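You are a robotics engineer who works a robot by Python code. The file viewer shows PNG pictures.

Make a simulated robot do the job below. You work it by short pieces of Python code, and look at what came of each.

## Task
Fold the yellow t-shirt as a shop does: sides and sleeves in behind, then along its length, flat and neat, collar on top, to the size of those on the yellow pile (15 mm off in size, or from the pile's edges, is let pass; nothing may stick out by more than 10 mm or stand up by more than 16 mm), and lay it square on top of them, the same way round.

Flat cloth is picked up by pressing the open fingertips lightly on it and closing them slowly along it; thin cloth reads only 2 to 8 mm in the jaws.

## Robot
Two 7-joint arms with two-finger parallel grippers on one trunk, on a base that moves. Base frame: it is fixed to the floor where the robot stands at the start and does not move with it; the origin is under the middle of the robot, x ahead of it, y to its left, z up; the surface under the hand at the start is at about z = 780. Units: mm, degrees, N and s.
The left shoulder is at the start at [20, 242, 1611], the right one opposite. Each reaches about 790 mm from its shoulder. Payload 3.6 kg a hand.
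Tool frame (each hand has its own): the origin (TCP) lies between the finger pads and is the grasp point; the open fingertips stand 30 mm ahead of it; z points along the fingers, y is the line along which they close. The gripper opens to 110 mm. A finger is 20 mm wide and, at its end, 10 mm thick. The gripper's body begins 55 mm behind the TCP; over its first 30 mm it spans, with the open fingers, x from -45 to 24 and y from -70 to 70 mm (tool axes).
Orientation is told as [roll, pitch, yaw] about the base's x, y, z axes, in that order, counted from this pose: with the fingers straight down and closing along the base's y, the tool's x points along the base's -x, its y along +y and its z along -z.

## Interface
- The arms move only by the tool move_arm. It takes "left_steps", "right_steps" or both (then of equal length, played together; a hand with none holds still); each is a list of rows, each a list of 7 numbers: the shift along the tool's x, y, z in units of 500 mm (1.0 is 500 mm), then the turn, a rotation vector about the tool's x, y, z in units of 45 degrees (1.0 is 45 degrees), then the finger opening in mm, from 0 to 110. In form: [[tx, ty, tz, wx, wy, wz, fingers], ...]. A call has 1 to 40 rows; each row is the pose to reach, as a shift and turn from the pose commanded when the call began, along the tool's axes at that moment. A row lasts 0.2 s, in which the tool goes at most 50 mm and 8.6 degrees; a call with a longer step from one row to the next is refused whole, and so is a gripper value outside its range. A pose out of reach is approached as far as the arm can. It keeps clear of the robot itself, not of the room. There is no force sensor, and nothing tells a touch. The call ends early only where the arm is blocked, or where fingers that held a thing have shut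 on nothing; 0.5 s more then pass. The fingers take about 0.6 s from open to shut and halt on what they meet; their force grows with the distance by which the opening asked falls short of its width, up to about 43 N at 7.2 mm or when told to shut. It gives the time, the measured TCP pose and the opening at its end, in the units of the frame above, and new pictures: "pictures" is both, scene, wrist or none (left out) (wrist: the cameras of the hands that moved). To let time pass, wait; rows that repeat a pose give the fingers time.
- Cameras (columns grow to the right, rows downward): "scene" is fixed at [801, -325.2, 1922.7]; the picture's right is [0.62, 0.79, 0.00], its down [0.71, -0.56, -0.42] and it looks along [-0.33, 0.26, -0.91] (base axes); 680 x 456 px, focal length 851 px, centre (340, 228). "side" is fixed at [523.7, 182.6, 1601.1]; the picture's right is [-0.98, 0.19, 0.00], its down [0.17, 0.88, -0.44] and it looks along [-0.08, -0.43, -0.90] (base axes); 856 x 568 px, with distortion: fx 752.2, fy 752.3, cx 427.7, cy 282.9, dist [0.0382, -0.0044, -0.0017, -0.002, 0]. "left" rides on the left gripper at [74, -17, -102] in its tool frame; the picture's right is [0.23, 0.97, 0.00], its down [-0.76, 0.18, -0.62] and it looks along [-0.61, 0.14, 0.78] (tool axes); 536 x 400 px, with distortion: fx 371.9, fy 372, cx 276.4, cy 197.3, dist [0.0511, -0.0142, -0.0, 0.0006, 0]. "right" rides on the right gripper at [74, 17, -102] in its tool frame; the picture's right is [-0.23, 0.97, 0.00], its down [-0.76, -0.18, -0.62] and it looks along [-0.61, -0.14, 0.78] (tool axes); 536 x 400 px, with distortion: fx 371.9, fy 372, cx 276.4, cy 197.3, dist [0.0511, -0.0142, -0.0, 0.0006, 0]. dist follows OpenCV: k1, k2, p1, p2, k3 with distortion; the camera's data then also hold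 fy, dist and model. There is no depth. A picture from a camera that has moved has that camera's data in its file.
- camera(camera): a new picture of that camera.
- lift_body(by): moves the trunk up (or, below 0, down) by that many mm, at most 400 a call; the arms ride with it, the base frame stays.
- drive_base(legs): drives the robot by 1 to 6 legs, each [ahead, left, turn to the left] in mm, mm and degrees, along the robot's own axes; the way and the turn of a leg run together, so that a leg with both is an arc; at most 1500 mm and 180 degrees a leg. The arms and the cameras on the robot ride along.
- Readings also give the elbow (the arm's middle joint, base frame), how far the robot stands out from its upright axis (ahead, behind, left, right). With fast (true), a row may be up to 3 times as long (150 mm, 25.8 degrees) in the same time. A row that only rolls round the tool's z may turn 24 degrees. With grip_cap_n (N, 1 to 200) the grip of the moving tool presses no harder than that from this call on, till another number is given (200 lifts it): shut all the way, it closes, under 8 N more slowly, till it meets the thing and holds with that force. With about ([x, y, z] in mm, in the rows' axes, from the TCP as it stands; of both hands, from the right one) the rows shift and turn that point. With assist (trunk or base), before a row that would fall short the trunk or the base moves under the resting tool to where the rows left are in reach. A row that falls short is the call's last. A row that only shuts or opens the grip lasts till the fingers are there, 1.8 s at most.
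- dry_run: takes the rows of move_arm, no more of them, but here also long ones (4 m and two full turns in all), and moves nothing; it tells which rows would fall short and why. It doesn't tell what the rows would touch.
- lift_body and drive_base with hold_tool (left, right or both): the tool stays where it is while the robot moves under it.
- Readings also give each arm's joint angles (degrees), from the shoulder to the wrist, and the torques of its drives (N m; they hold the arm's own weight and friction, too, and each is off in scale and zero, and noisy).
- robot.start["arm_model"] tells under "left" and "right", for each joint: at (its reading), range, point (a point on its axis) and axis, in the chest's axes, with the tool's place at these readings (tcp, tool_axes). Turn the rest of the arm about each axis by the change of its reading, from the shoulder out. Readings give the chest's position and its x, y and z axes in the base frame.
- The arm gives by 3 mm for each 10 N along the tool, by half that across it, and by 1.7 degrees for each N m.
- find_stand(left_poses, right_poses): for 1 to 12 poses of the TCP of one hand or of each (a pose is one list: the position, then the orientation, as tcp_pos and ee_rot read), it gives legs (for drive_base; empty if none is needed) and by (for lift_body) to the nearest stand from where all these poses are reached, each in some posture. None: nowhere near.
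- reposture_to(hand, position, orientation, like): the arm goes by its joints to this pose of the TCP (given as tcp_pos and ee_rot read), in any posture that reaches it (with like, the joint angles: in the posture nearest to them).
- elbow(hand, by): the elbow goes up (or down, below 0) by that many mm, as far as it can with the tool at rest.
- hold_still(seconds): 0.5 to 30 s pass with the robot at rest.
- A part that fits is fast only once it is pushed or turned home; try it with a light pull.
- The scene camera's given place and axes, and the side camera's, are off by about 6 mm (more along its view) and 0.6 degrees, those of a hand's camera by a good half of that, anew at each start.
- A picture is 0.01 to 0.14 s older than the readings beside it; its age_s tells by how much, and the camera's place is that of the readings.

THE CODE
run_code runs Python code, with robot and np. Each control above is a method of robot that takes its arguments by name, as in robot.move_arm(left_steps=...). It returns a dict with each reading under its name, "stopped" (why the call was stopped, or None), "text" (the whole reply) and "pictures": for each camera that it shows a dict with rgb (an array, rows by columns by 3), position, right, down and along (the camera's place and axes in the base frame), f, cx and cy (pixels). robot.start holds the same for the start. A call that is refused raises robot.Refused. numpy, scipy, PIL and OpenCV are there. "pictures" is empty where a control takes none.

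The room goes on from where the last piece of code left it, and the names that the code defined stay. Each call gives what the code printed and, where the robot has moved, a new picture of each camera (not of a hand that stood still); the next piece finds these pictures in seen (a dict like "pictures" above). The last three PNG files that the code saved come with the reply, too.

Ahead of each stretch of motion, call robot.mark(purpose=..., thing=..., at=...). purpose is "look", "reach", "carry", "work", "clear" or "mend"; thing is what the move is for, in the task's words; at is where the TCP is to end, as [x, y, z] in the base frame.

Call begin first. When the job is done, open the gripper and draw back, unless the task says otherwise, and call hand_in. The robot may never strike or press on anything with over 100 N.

Request:
begin()

```text
The code runs in /workdir/runs/start0.
clock: 0.0
left_tcp_pos: [399.3, 103.0, 1120.9]
left_ee_rot: [0.4, 0.2, 0.4]
left_width: 110.0
left_joint angles: [15.1, -5.9, -19.1, 77.9, 37.8, -115.9, 58.9]
left_joint torques: [9.62, -3.36, 0.54, 5.61, 0.07, -0.03, -0.08]
left_elbow: [127.0, 200.1, 1320.0]
right_tcp_pos: [398.3, -270.7, 1063.7]
right_ee_rot: [0.5, 0.0, -0.4]
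right_width: 110.0
right_joint angles: [41.0, 37.3, -80.0, 71.8, 76.8, -69.5, 59.4]
right_joint torques: [13.55, 2.85, 5.28, 2.41, 0.18, -0.08, 0.07]
right_elbow: [198.0, -407.9, 1414.1]
trunk travel left (down, up): [-724.0, 39.0]
robot x, y, heading: [-2.6, -2.0, -0.2]
stands out: [460.0, 270.0, 300.0, 480.0]
chest position: [0.8, -0.1, 1611.0]
chest axes: [[1.0, 0.0, -0.0008], [0.0, 1.0, 0.0001], [0.0008, -0.0001, 1.0]]
at 0 s; pictures: scene, right, left, side
```

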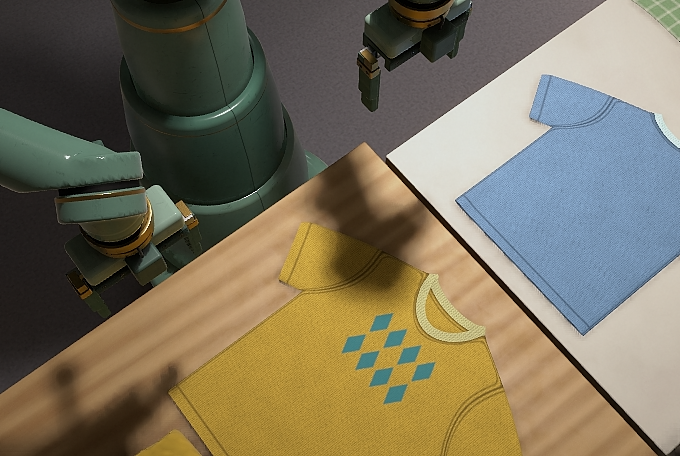

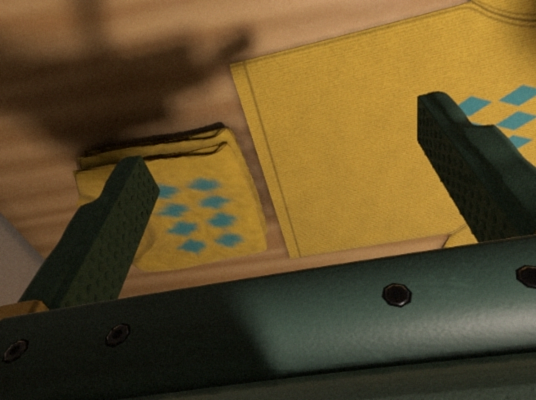

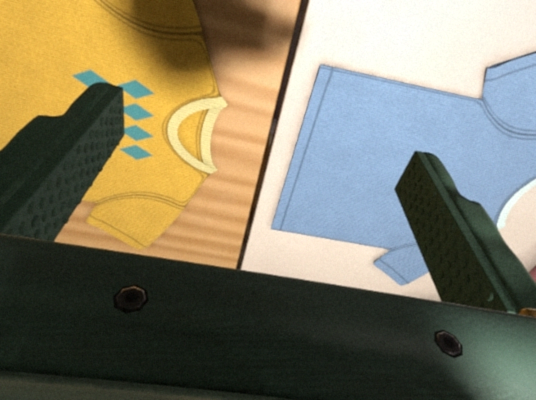

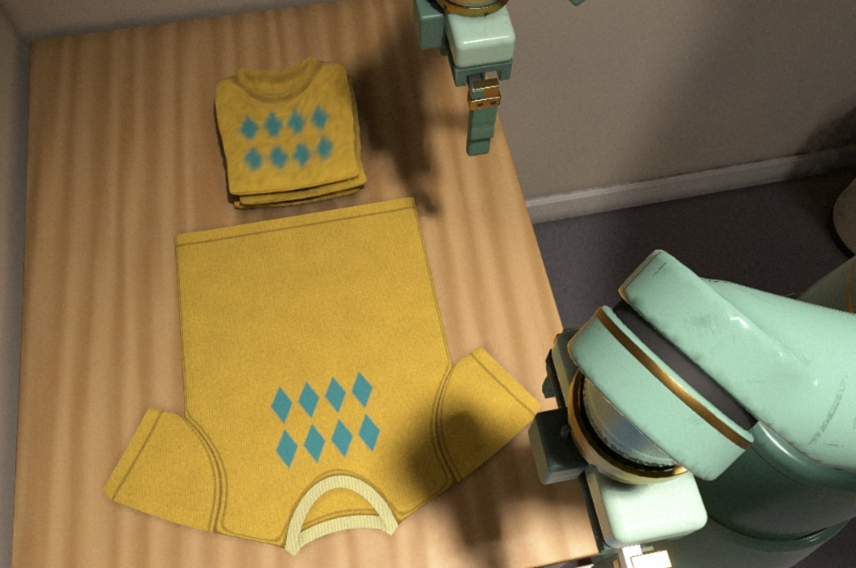

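```python
import numpy as np, cv2, os
from PIL import Image
print(os.getcwd())
S=robot.start
print(S.keys())
for k,v in S['pictures'].items():
    print(k,{a:(b if a!='rgb' else b.shape) for a,b in v.items()})
print(S['arm_model'])
for k in ['side','scene']:
    im=S['pictures'][k]['rgb']
    Image.fromarray(im).resize((im.shape[1]*2,im.shape[0]*2),Image.LANCZOS).save(f'{k}0.png')
print(S['text'])
```

```text
/workdir/runs/start0
dict_keys(['stopped', 'text', 'clock', 'left_tcp_pos', 'left_ee_rot', 'left_width', 'left_joint angles', 'left_joint torques', 'left_elbow', 'right_tcp_pos', 'right_ee_rot', 'right_width', 'right_joint angles', 'right_joint torques', 'right_elbow', 'trunk travel left (down, up)', 'robot x, y, heading', 'stands out', 'chest position', 'chest axes', 'pictures', 'arm_model'])
scene {'position': array([ 801. , -325.2, 1922.7]), 'right': array([0.6179, 0.7863, 0.    ]), 'down': array([ 0.7125, -0.5599, -0.4229]), 'along': array([-0.3325,  0.2613, -0.9062]), 'f': 850.9, 'cx': 340.0, 'cy': 228.0, 'age_s': 0.098, 'rgb': (456, 680, 3)}
right {'position': array([ 323.8, -253.5, 1165.7]), 'right': array([0.2341, 0.9722, 0.0073]), 'down': array([ 0.7594, -0.1875,  0.6229]), 'along': array([ 0.607 , -0.1403, -0.7822]), 'f': 371.9, 'cx': 276.4, 'cy': 197.3, 'fy': 372.0, 'dist': array([ 0.0511, -0.0142, -0.    ,  0.0006,  0.    ]), 'model': 'radial', 'age_s': 0.028, 'rgb': (400, 536, 3)}
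left {'position': array([ 325.8,   84.1, 1222.9]), 'right': array([-0.2333,  0.9724,  0.0062]), 'down': array([0.7622, 0.1789, 0.6221]), 'along': array([ 0.6039,  0.1499, -0.7829]), 'f': 371.9, 'cx': 276.4, 'cy': 197.3, 'fy': 372.0, 'dist': array([ 0.0511, -0.0142, -0.    ,  0.0006,  0.    ]), 'model': 'radial', 'age_s': 0.049, 'rgb': (400, 536, 3)}
side {'position': array([ 523.7,  182.6, 1601.1]), 'right': array([-0.9814,  0.1921,  0.    ]), 'down': array([ 0.1726,  0.8817, -0.4391]), 'along': array([-0.0844, -0.4309, -0.8984]), 'f': 752.2, 'cx': 427.7, 'cy': 282.9, 'fy': 752.3, 'dist': array([ 0.0382, -0.0044, -0.0017, -0.002 ,  0.    ]), 'model': 'radial', 'age_s': 0.075, 'rgb': (568, 856, 3)}
{'left': {'at': [15.14, -5.88, -19.07, 77.93, 37.83, -115.86, 58.87], 'range': [[-66.0, 170.0], [-23.0, 147.0], [-147.0, 147.0], [2.0, 144.0], [-164.0, 164.0], [-164.0, 164.0], [-172.0, 172.0]], 'point': [[19.5, 173.9, 0.2], [19.5, 241.9, 0.2], [43.8, 232.3, -89.6], [127.0, 200.4, -291.2], [215.3, 168.2, -313.6], [399.0, 101.8, -299.3], [398.9, 102.1, -354.3]], 'axis': [[0.0, -1.0, 0.0001], [0.9652, 0.0, 0.2616], [-0.2602, 0.1025, 0.9601], [-0.3407, -0.9401, 0.008], [-0.9379, 0.3393, -0.0727], [-0.737, -0.4562, 0.4988], [0.0022, -0.0066, 1.0]], 'slides': [False, False, False, False, False, False, False], 'tcp': [398.6, 103.0, -489.3], 'tool_axes': [[-1.0, -0.007, 0.0021], [-0.007, 1.0, 0.0066], [-0.0022, 0.0066, -1.0]]}, 'right': {'at': [41.01, 37.3, -80.04, 71.77, 76.81, -69.47, 59.38], 'range': [[-66.0, 170.0], [-23.0, 147.0], [-147.0, 147.0], [2.0, 144.0], [-164.0, 164.0], [-164.0, 164.0], [-172.0, 172.0]], 'point': [[19.5, -173.5, 0.3], [19.5, -241.5, 0.3], [68.3, -298.2, -55.9], [197.6, -407.7, -196.8], [268.1, -380.6, -257.1], [397.2, -272.0, -356.5], [397.3, -271.5, -411.5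]], 'axis': [[0.0, -1.0, 0.0001], [-0.7544, -0.0001, -0.6564], [0.5222, -0.606, -0.6001], [0.6742, -0.1376, 0.7256], [0.6594, 0.5545, -0.5076], [0.7434, -0.4417, -0.5022], [0.0019, 0.0078, -1.0]], 'slides': [False, False, False, False, False, False, False], 'tcp': [397.6, -270.5, -546.5], 'tool_axes': [[-1.0, 0.0061, -0.0019], [0.0061, 1.0, 0.0078], [0.0019, 0.0078, -1.0]]}}
clock: 0.0
left_tcp_pos: [399.3, 103.0, 1120.9]
left_ee_rot: [0.4, 0.2, 0.4]
left_width: 110.0
left_joint angles: [15.1, -5.9, -19.1, 77.9, 37.8, -115.9, 58.9]
left_joint torques: [9.62, -3.36, 0.54, 5.61, 0.07, -0.03, -0.08]
left_elbow: [127.0, 200.1, 1320.0]
right_tcp_pos: [398.3, -270.7, 1063.7]
right_ee_rot: [0.5, 0.0, -0.4]
right_width: 110.0
right_joint angles: [41.0, 37.3, -80.0, 71.8, 76.8, -69.5, 59.4]
right_joint torques: [13.55, 2.85, 5.28, 2.41, 0.18, -0.08, 0.07]
right_elbow: [198.0, -407.9, 1414.1]
trunk travel left (down, up): [-724.0, 39.0]
robot x, y, heading: [-2.6, -2.0, -0.2]
stands out: [460.0, 270.0, 300.0, 480.0]
chest position: [0.8, -0.1, 1611.0]
chest axes: [[1.0, 0.0, -0.0008], [0.0, 1.0, 0.0001], [0.0008, -0.0001, 1.0]]
at 0 s; pictures: side0.png, scene0.png
```

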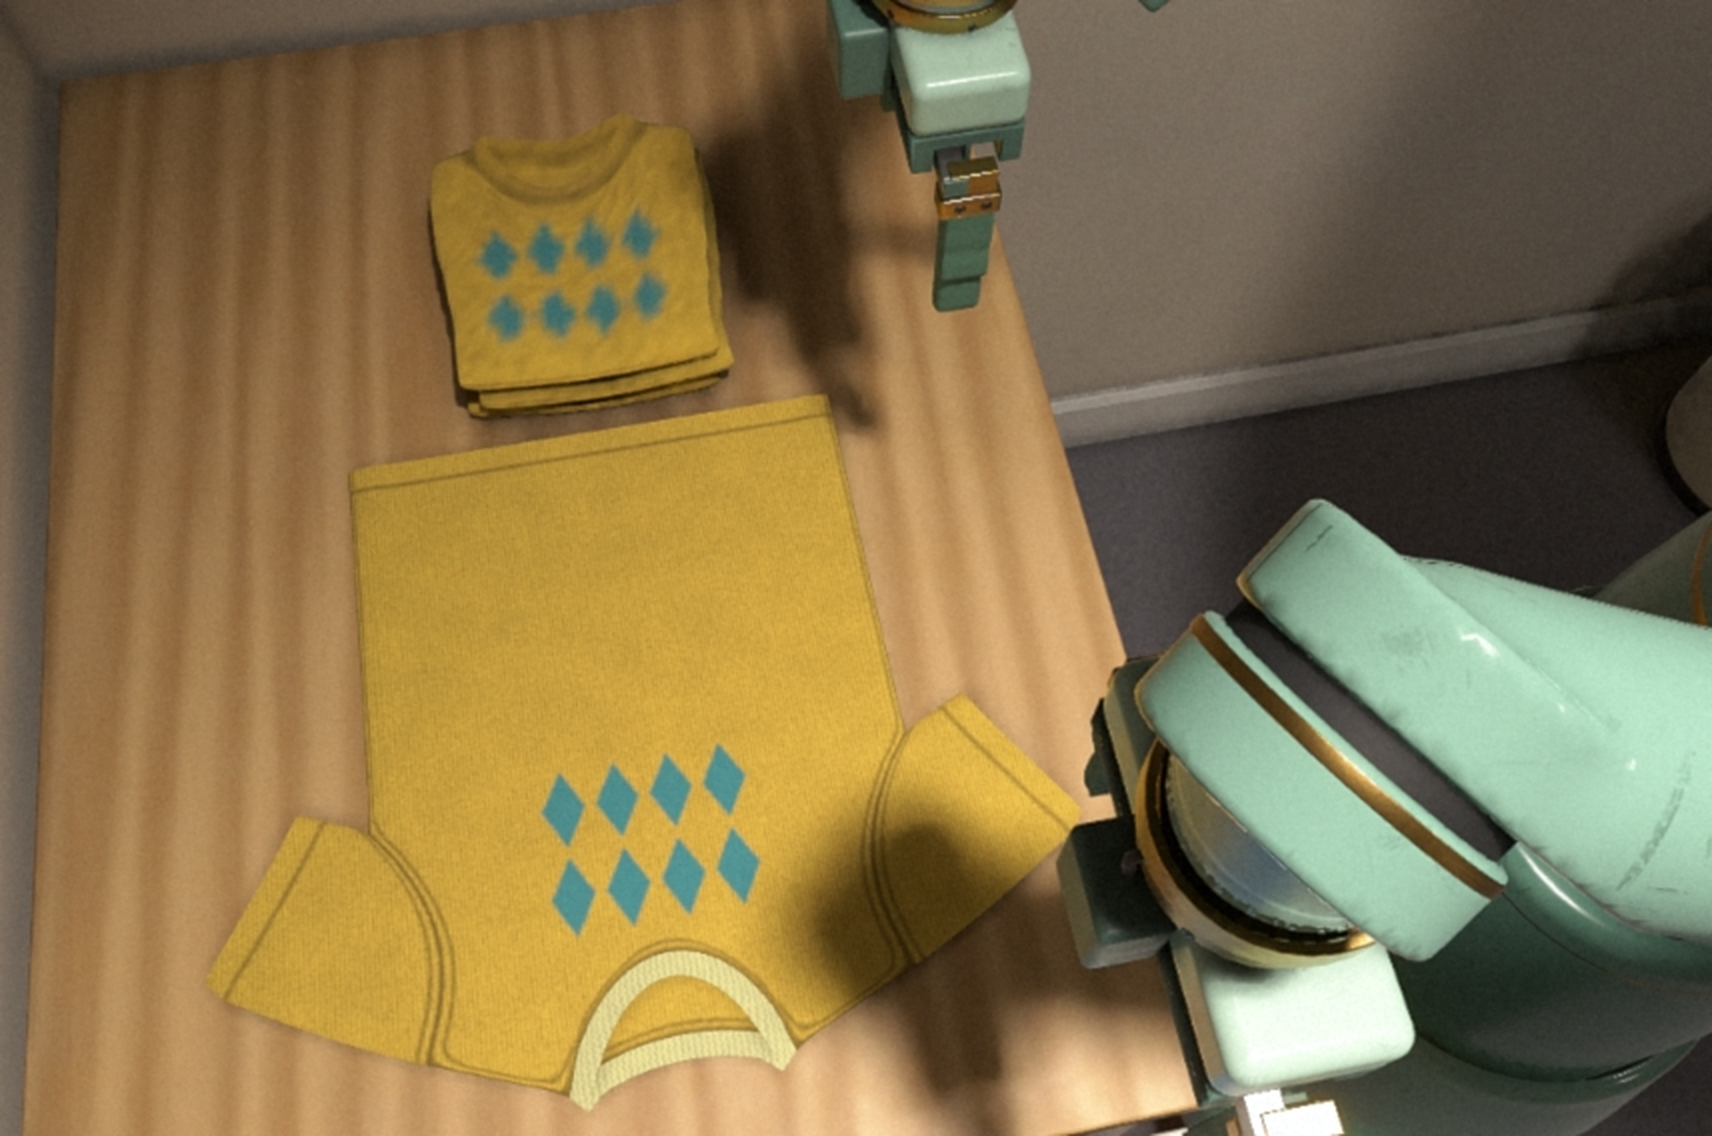

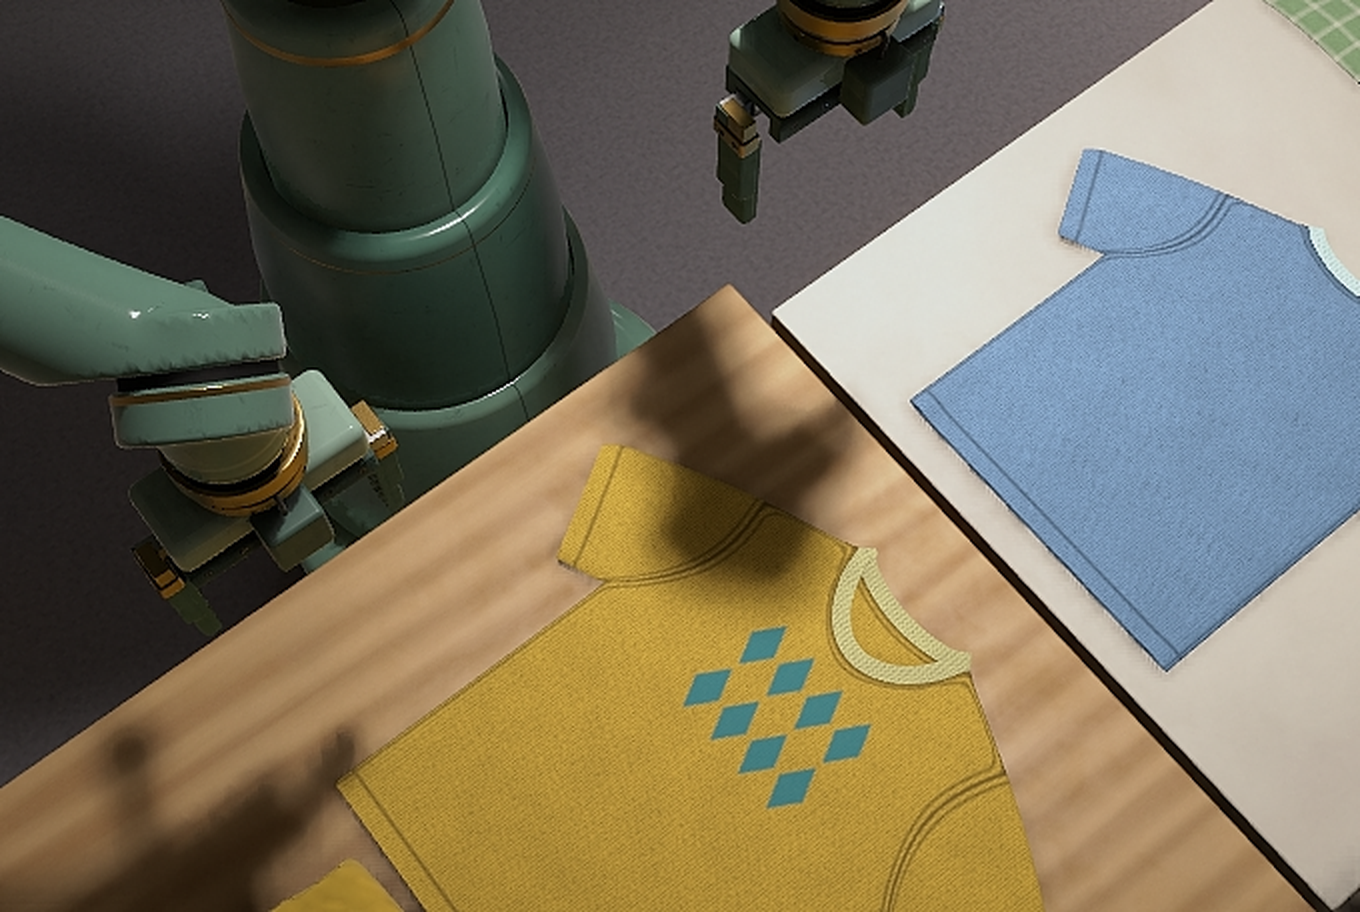

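```python
def K(c): return np.array([[c['f'],0,c['cx']],[0,c.get('fy',c['f']),c['cy']],[0,0,1.]])
def D(c): return np.array(c.get('dist',np.zeros(5)),float)
def Rm(c): return np.array([c['right'],c['down'],c['along']],float)
def ray(c,uv):
    p=cv2.undistortPoints(np.array([[uv]],float),K(c),D(c))[0,0]
    d=Rm(c).T@np.array([p[0],p[1],1.]); return np.array(c['position'],float),d/np.linalg.norm(d)
def onz(c,uv,z):
    o,d=ray(c,uv); return o+d*(z-o[2])/d[2]
def proj(c,P):
    P=np.asarray(P,float).reshape(-1,3); q=(P-c['position'])@Rm(c).T
    x=q[:,0]/q[:,2];y=q[:,1]/q[:,2];k1,k2,p1,p2,k3=D(c);r2=x*x+y*y
    rad=1+k1*r2+k2*r2**2+k3*r2**3
    xd=x*rad+2*p1*x*y+p2*(r2+2*x*x); yd=y*rad+p1*(r2+2*y*y)+2*p2*x*y
    out=np.stack([c['f']*xd+c['cx'],c.get('fy',c['f'])*yd+c['cy']],1)
    out[(q[:,2]<=0)|(r2>2.5)]=-1e4
    return out
def tri(obs):
    A=np.zeros((3,3));b=np.zeros(3);rs=[]
    for c,uv in obs:
        o,d=ray(c,uv);M=np.eye(3)-np.outer(d,d);A+=M;b+=M@o;rs.append((o,M))
    p=np.linalg.solve(A,b); return p,[round(float(np.linalg.norm(M@(p-o))),1) for o,M in rs]
def ortho(c,z,x0=250,x1=1000,y0=-700,y1=200,s=1.5,grid=50,name=None):
    # picture: up = +x, left = +y
    H=int((x1-x0)*s);W=int((y1-y0)*s)
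    xs=x1-(np.arange(H)+.5)/s; ys=y1-(np.arange(W)+.5)/s
    X,Y=np.meshgrid(xs,ys,indexing='ij')
    uv=proj(c,np.stack([X,Y,np.full_like(X,z)],-1)).reshape(H,W,2).astype(np.float32)
    im=cv2.remap(c['rgb'],uv[...,0],uv[...,1],cv2.INTER_CUBIC)
    if grid:
        ov=im.copy()
        for x in range(int(np.ceil(x0/grid))*grid,int(x1)+1,grid):
            r=int((x1-x)*s);cv2.line(ov,(0,r),(W,r),(255,255,255),1)
        for y in range(int(np.ceil(y0/grid))*grid,int(y1)+1,grid):
            r=int((y1-y)*s);cv2.line(ov,(r,0),(r,H),(255,255,255),1)
        im=cv2.addWeighted(ov,.3,im,.7,0)
        for x in range(int(np.ceil(x0/grid))*grid,int(x1)+1,grid):
            cv2.putText(im,str(x),(2,int((x1-x)*s)-2),0,.45,(255,255,255),1,cv2.LINE_AA)
        for y in range(int(np.ceil(y0/grid))*grid,int(y1)+1,grid):
            cv2.putText(im,str(y),(int((y1-y)*s)+2,12),0,.45,(255,255,255),1,cv2.LINE_AA)
    if name: Image.fromarray(im).save(name)
    return im
P0=S['pictures']
sd,sc,lf,rt=P0['side'],P0['scene'],P0['left'],P0['right']
h=lambda u,v:((u+.5)/2-.5,(v+.5)/2-.5)
pts={'hem_near':[(sd,h(827,395)),(sc,h(337,783)),(rt,(230.5,65))],
'hem_far':[(sd,h(350,470)),(rt,(290,257))],
'slv_near_low':[(sd,h(963,695)),(sc,h(558,557))],
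'arm_near':[(sd,h(903,727)),(sc,h(605,583))],
'col_near':[(sd,h(785,1070)),(sc,h(873,549)),(lf,(227,103))],
'col_far':[(sd,h(588,1110)),(sc,h(970,655)),(lf,(217,171))],
'slv_far_top':[(sd,h(207,985)),(lf,(148,248))],
}
for k,o in pts.items():
    p,e=tri(o); print(k,p.round(1),e,[onz(c,uv,781).round(0)[:2].tolist() for c,uv in o])
ortho(sd,781,name='o_side.png');ortho(sc,781,name='o_scene.png');ortho(rt,781,name='o_right.png');
```

```text
hem_near [ 438.8 -327.6  793.7] [3.9, 5.1, 2.4] [[441.0, -334.0], [430.0, -331.0], [443.0, -328.0]]
hem_far [ 740.5 -331.8  783.1] [3.1, 3.1] [[743.0, -336.0], [740.0, -330.0]]
slv_near_low [ 398.6 -115.2  791. ] [4.6, 4.6] [[401.0, -117.0], [390.0, -115.0]]
arm_near [ 436.7 -101.4  795.5] [4.9, 4.9] [[440.0, -104.0], [427.0, -100.0]]
col_near [532.5  69.4 785.2] [6.2, 6.3, 3.6] [[539.0, 68.0], [526.0, 68.0], [534.0, 73.0]]
col_far [634.6  70.1 788.6] [5.4, 6.2, 4.7] [[641.0, 68.0], [629.0, 69.0], [639.0, 75.0]]
slv_far_top [831.5 -26.7 775.4] [8.7, 8.7] [[831.0, -34.0], [822.0, -17.0]]
at 0 s; pictures: o_side.png, o_scene.png, o_right.png
```

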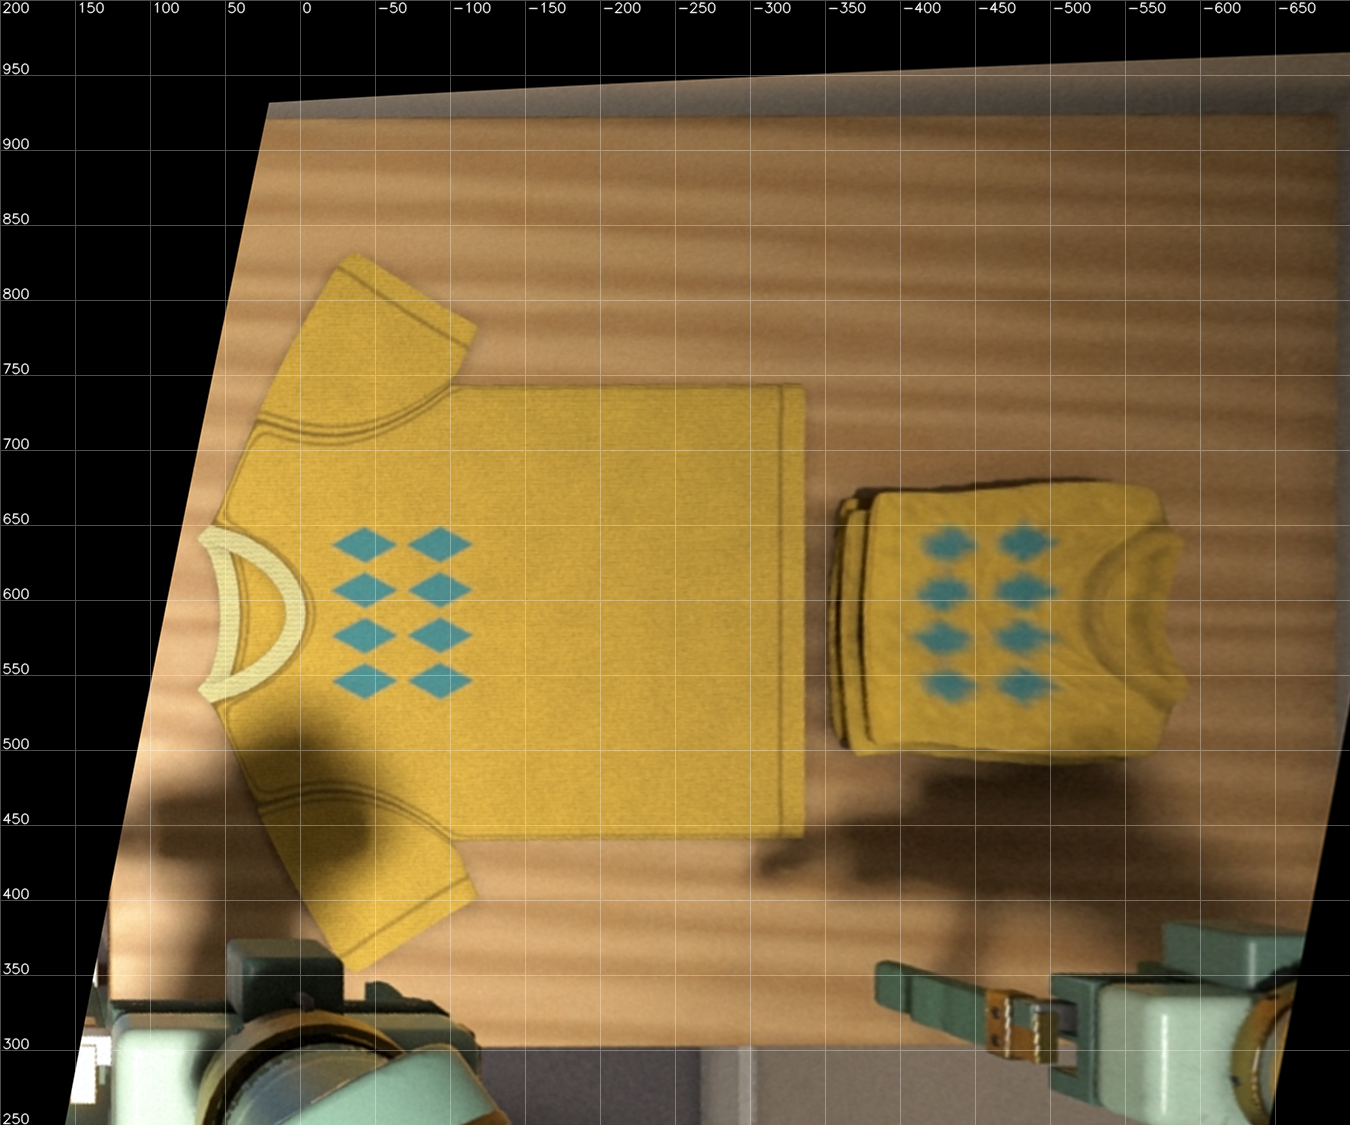

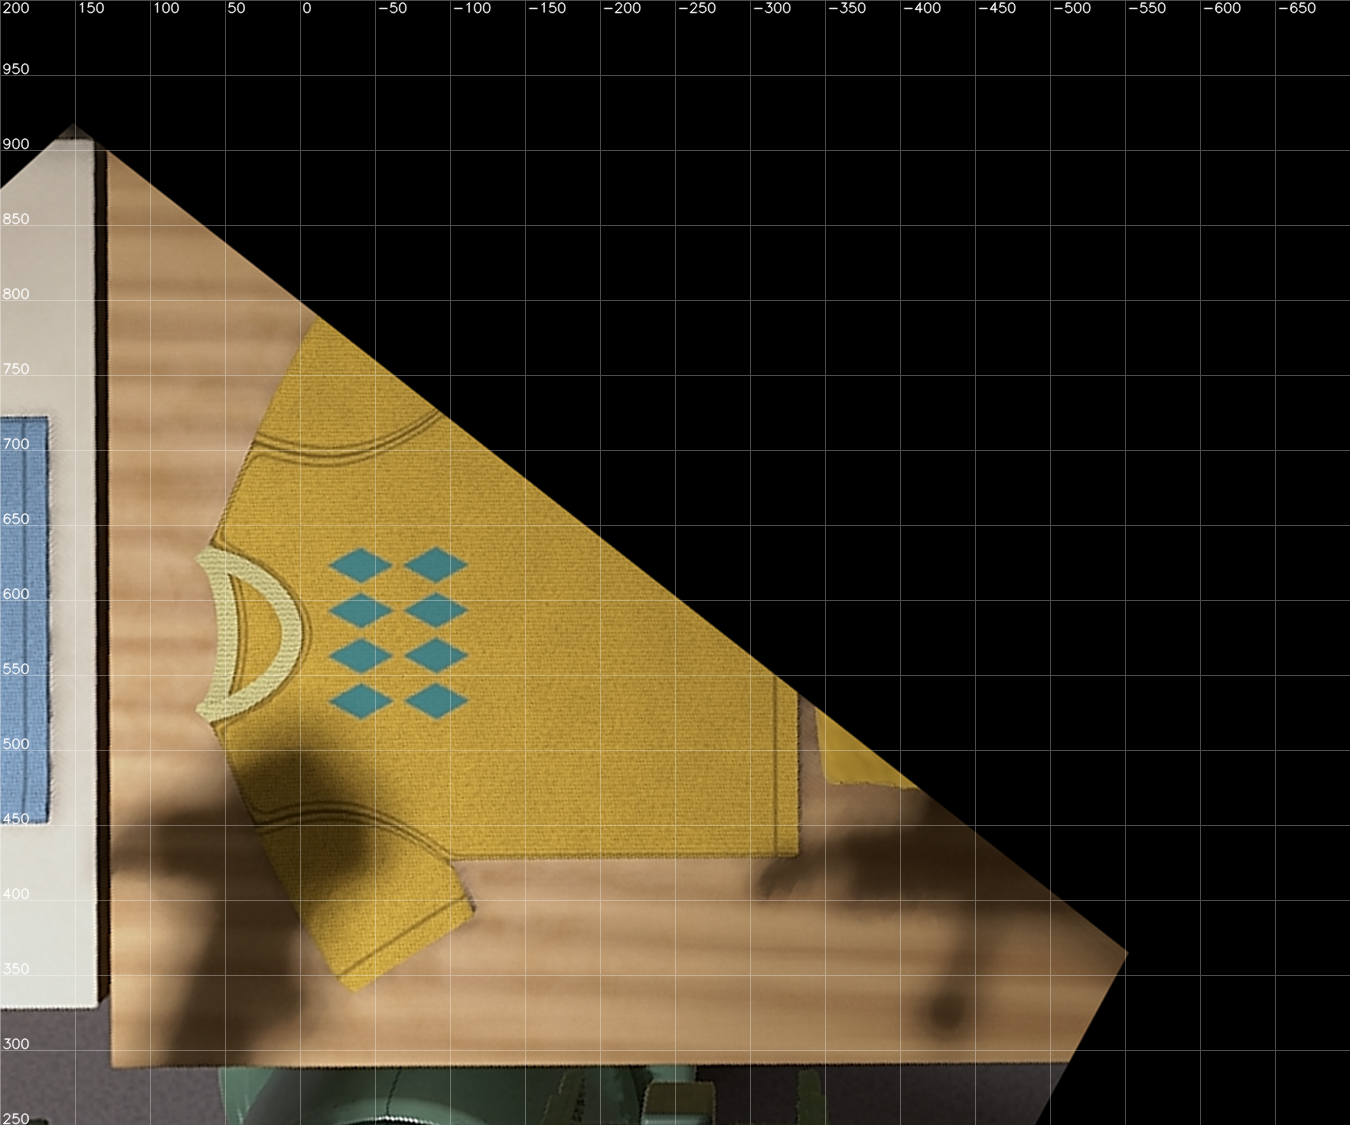

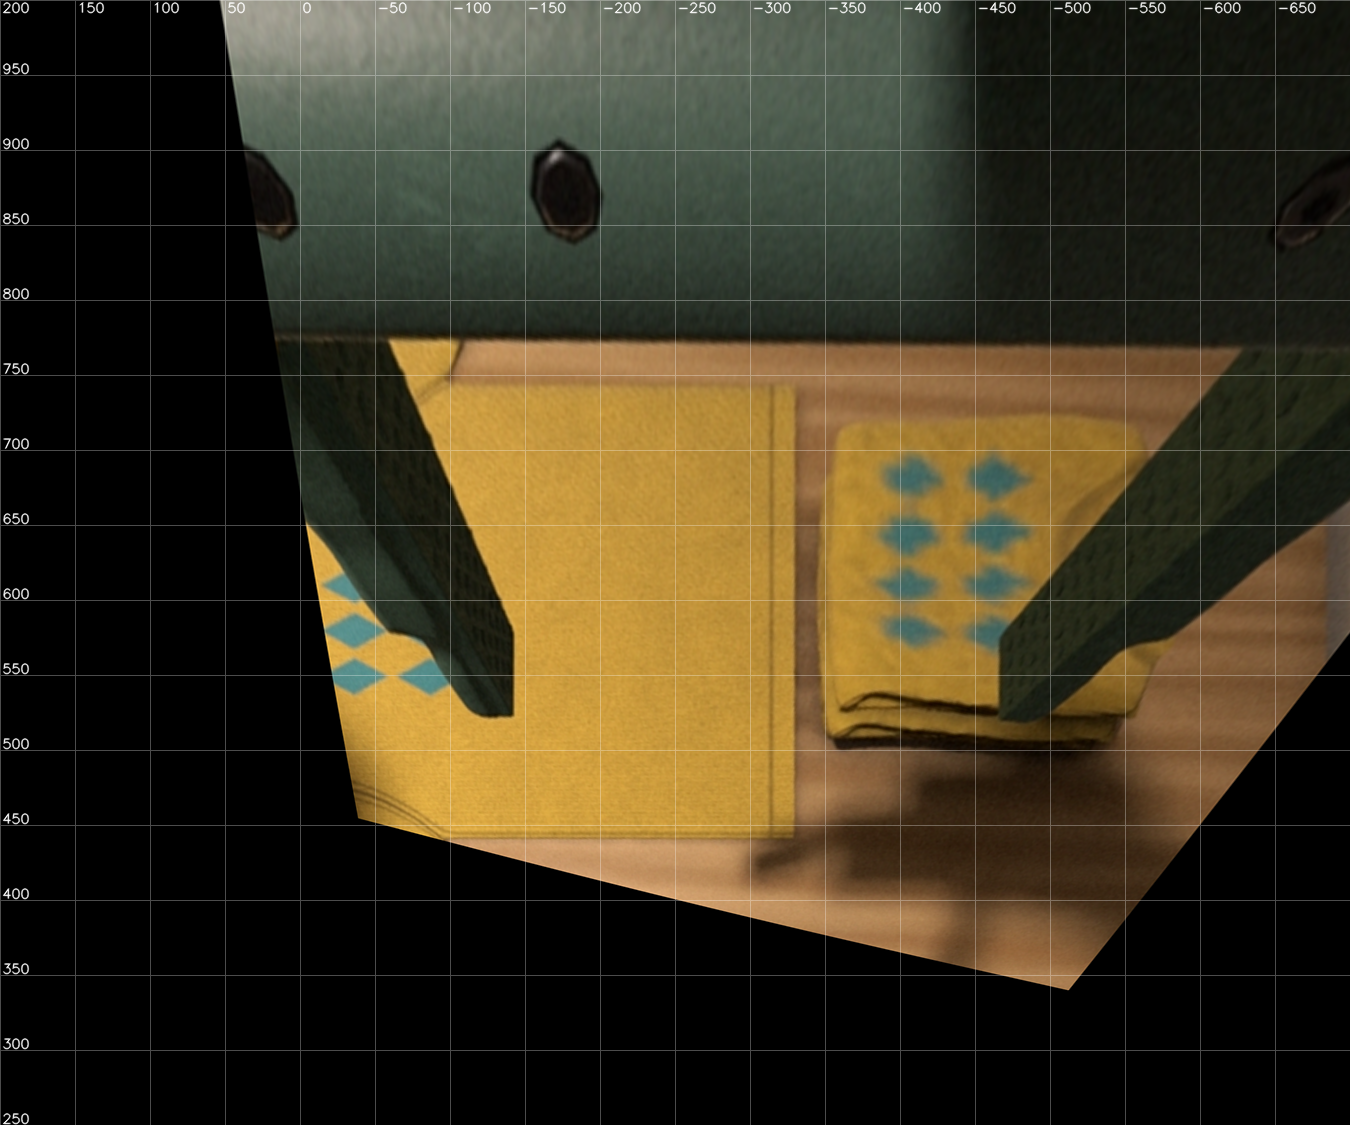

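```python
import time,datetime
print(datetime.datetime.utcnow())
def crop(c,x0,y0,x1,y1,s,name,gain=1.0):
    im=c['rgb'][y0:y1,x0:x1].astype(float)*gain
    im=cv2.resize(np.clip(im,0,255).astype(np.uint8),None,fx=s,fy=s,interpolation=cv2.INTER_CUBIC)
    Image.fromarray(im).save(name)
def avg(cam,n=6):
    cs=[robot.camera(camera=cam)['pictures'][cam] for i in range(n)]
    c=dict(cs[-1]); c['rgb']=np.mean([x['rgb'].astype(float) for x in cs],0).round().astype(np.uint8); return c
A0={k:avg(k,4) for k in ['side','scene','left','right']}
crop(A0['side'],195,45,385,220,6,'c1.png',1.3)
crop(A0['right'],60,105,290,285,5,'c2.png',1.5)
crop(A0['side'],250,440,430,568,7,'c3.png',1.1)
print('skirting',onz(sd,(530,224),0),onz(sd,(830,172),0))
print('table back',onz(sd,(31,42),780),onz(sd,(350,1),780),onz(sd,(12,560),780))
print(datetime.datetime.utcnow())
```

```text
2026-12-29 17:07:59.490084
skirting [  95.04927394 -695.21892518    0.        ] [-685.09900336 -694.81167061    0.        ]
table back [ 923.00700567 -689.53203378  780.        ] [ 469.8525757  -686.72173458  780.        ] [920.37757     15.68136678 780.        ]
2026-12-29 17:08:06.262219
at 0 s; pictures: c1.png, c2.png, c3.png
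```

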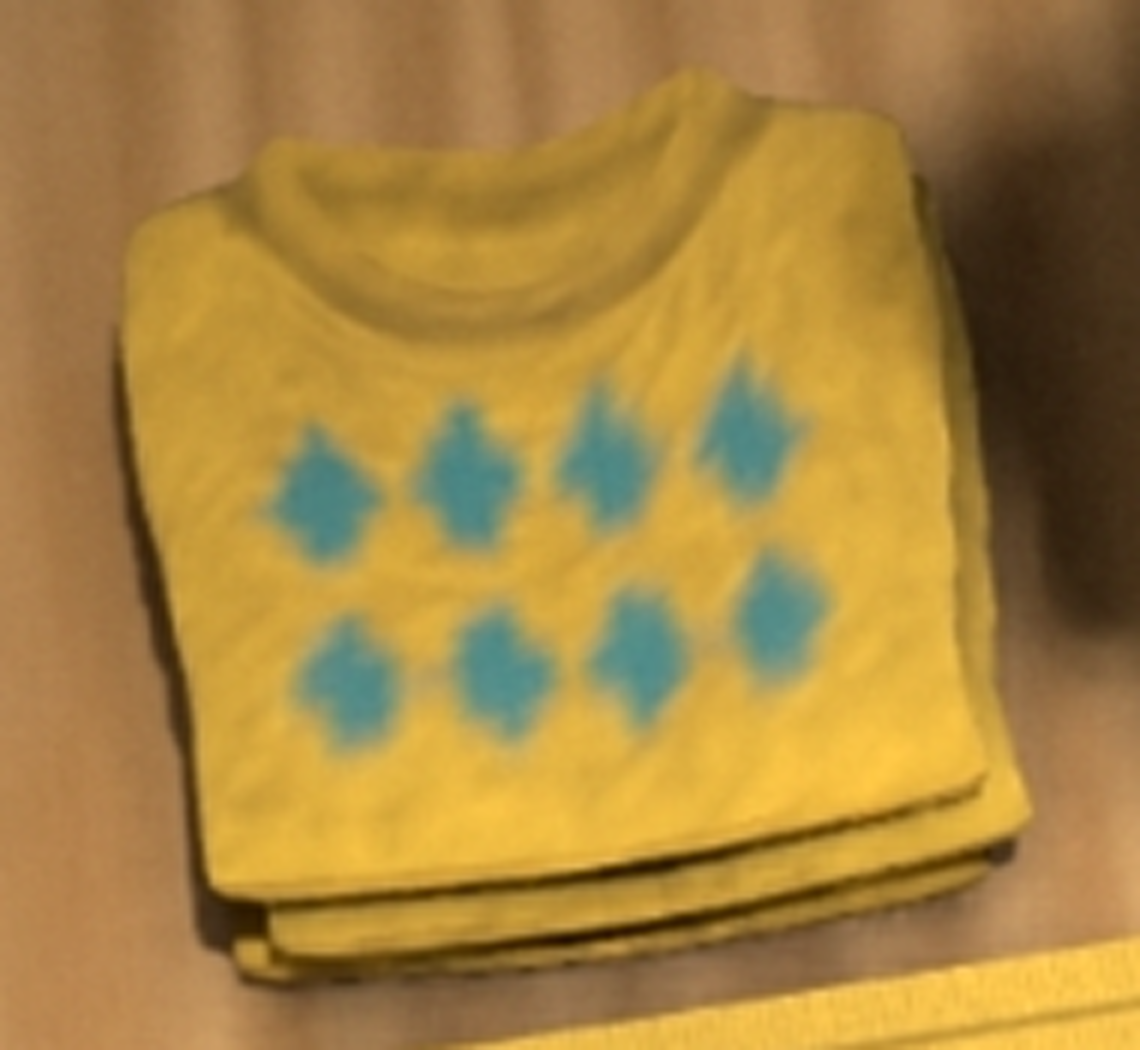

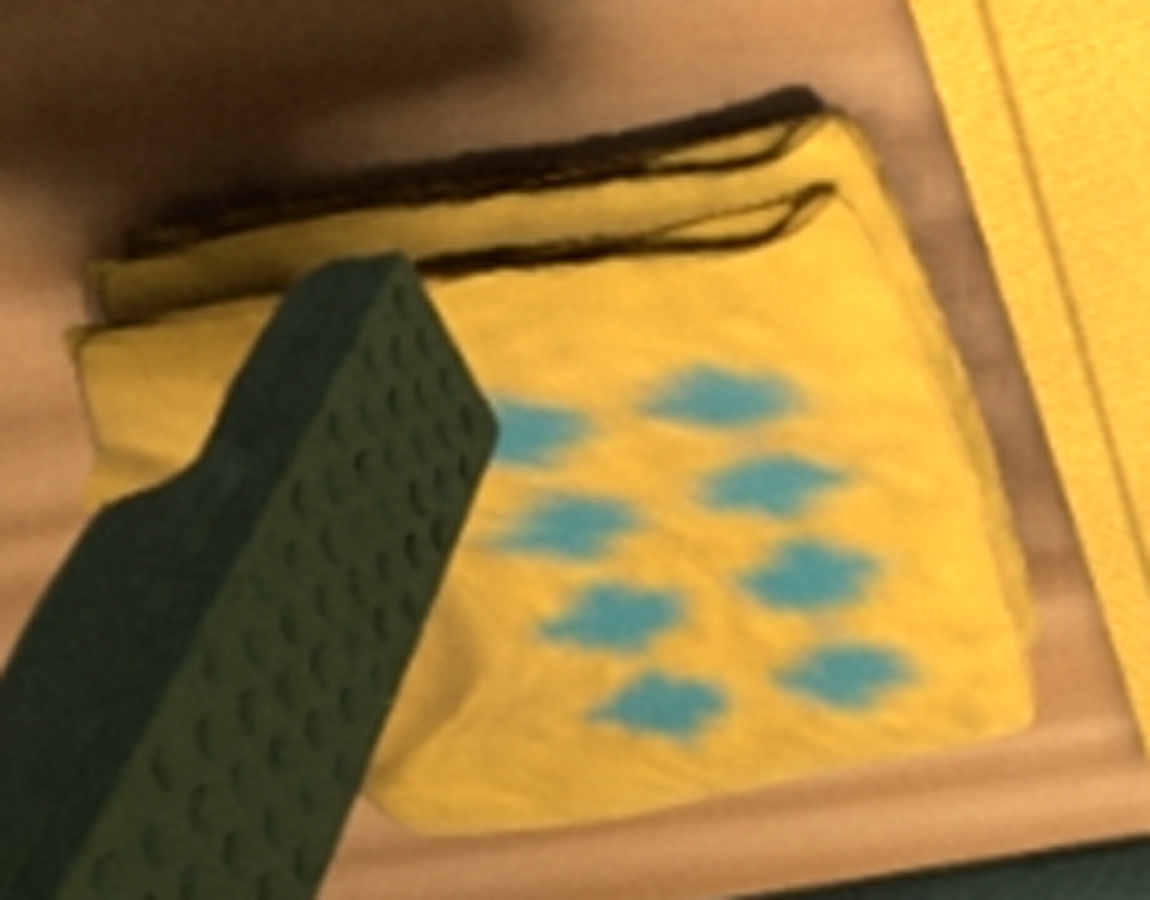

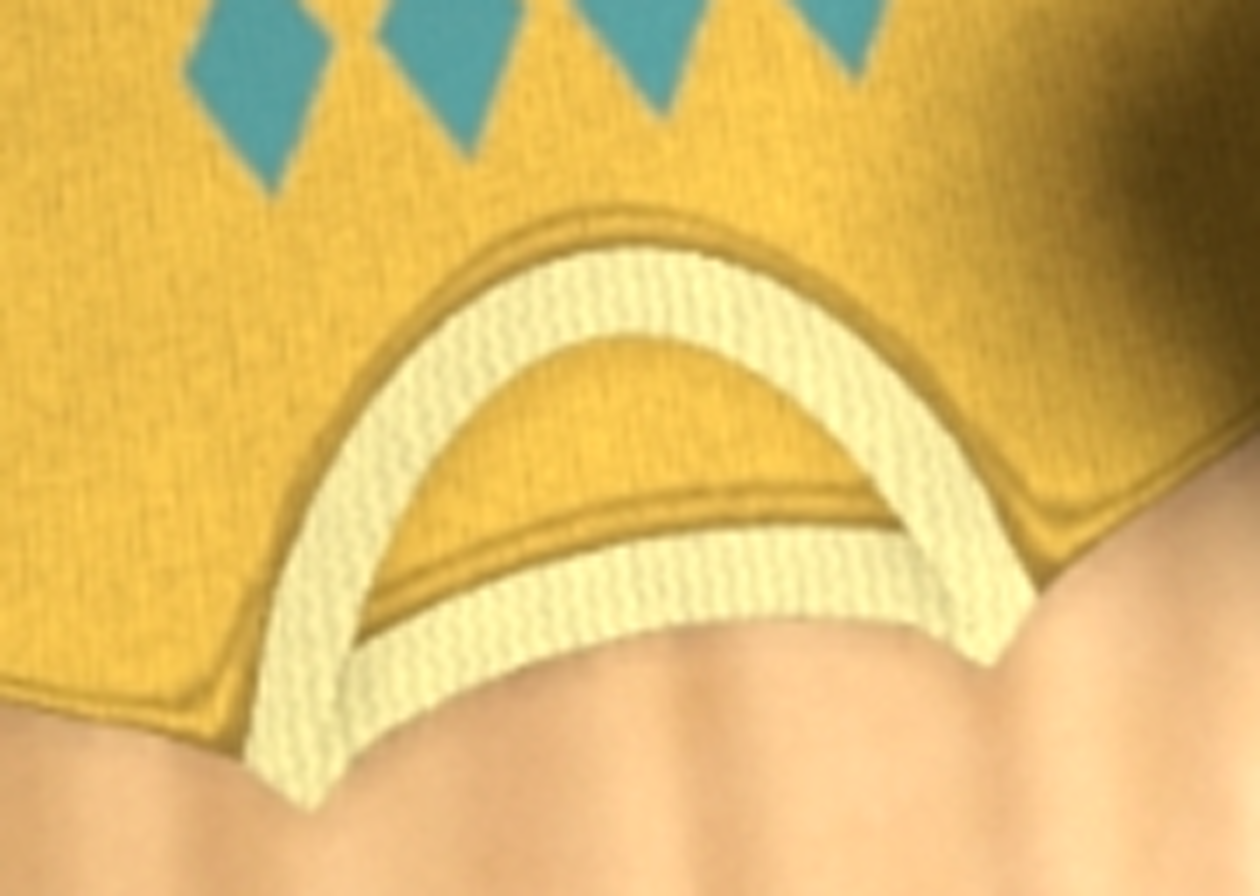

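```python
from scipy import ndimage as ndi
from scipy.spatial.transform import Rotation as Ro
from scipy.optimize import least_squares
def diamonds(c,minA=40):
    im=c['rgb'].astype(float); r,g,b=im[...,0],im[...,1],im[...,2]
    t=(b-r)/(r+g+b+1)
    m=(t>-0.06)&(g>r*1.0)&(g>55)
    L,n=ndi.label(m); out=[]
    for i in range(1,n+1):
        mm=L==i; a=mm.sum()
        if minA<a<4000:
            ring=ndi.binary_dilation(mm,iterations=4)&~ndi.binary_dilation(mm,iterations=2)
            fr=(t[ring]<-0.2).mean()
            if fr>0.55:
                yy,xx=np.nonzero(mm); out.append((xx.mean(),yy.mean(),a,fr))
    return out
for k,c in A0.items():
    print(k)
    for d in diamonds(c): print(np.round(d,2),onz(c,d[:2],781).round(1)[:2])
for k in ['left','right']:
    crop(A0[k],0,0,536,400,3,k+'3.png',1.2)
```

```text
side
[319.13 117.71 182.     0.65] [ 543. -483.]
[295.69 122.24 185.     0.65] [ 574.9 -481.4]
[272.6  124.83 222.     0.88] [ 605.8 -482.9]
[248.56 128.11 204.     0.89] [ 637.9 -483.4]
[324.06 147.67 172.     0.69] [ 543.1 -432.9]
[301.35 153.72 196.     0.73] [ 573.8 -428.8]
[278.13 156.81 204.     0.8 ] [ 604.3 -429.7]
[253.22 158.55 190.     0.7 ] [ 636.6 -433. ]
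[361.55 389.29 381.     1.  ] [546.  -93.3]
[335.02 394.39 373.     1.  ] [576.3 -93.2]
[308.21 399.39 379.     1.  ] [606.7 -93.2]
[281.33 404.58 387.     0.99] [636.9 -93.1]
[368.64 432.21 410.     1.  ] [545.9 -43. ]
[341.46 437.56 414.     1.  ] [576.2 -42.9]
[314.   442.84 416.     1.  ] [606.5 -43. ]
[286.4 448.3 420.    1. ] [636.7 -42.9]
scene
[380.97 321.92 244.     1.  ] [532.5 -40.8]
[394.8  338.12 252.     1.  ] [562.8 -40.7]
[353.17 343.31 256.     1.  ] [532.8 -91.1]
[408.71 354.59 256.     1.  ] [592.9 -40.7]
[367.  359.8 255.    1. ] [563.  -90.8]
[422.91 371.27 262.     1.  ] [623.1 -40.6]
[380.85 376.67 261.     1.  ] [593.2 -90.8]
[395.06 393.66 272.     1.  ] [623.4 -90.5]
left
[ 89.54  78.07 287.     0.72] [541.2 -90.4]
[134.88  88.98 334.     0.9 ] [542.1 -38.7]
[131.92 110.05 348.     0.65] [571.3 -42.3]
[135.67 132.56 247.     0.87] [603.  -37.8]
[135.7  151.85 218.     0.99] [633.4 -37.7]
right
[519.85  95.16 402.     1.  ] [548.9 -36.7]
[468.5  107.03 455.     0.69] [549.7 -88. ]
[516.05 120.16 359.     0.93] [579.3 -35.9]
[514.1  141.86 251.     0.55] [608.4 -33.7]
[204.02 184.58 173.     0.69] [ 579.8 -407.8]
[165.18 191.02 147.     0.6 ] [ 577.7 -460.1]
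[213.32 201.59 173.     0.73] [ 609.3 -405.7]
[173.82 209.99 176.     0.7 ] [ 610.4 -462.2]
[221.24 219.96 201.     0.79] [ 643.  -406.1]
[182.87 228.05 197.     0.9 ] [ 644.5 -463.3]
[228.5  239.56 160.     0.78] [ 681.8 -408.3]
[192.58 245.62 172.     0.9 ] [ 680.9 -463.1]
at 0 s; pictures: left3.png, right3.png
```

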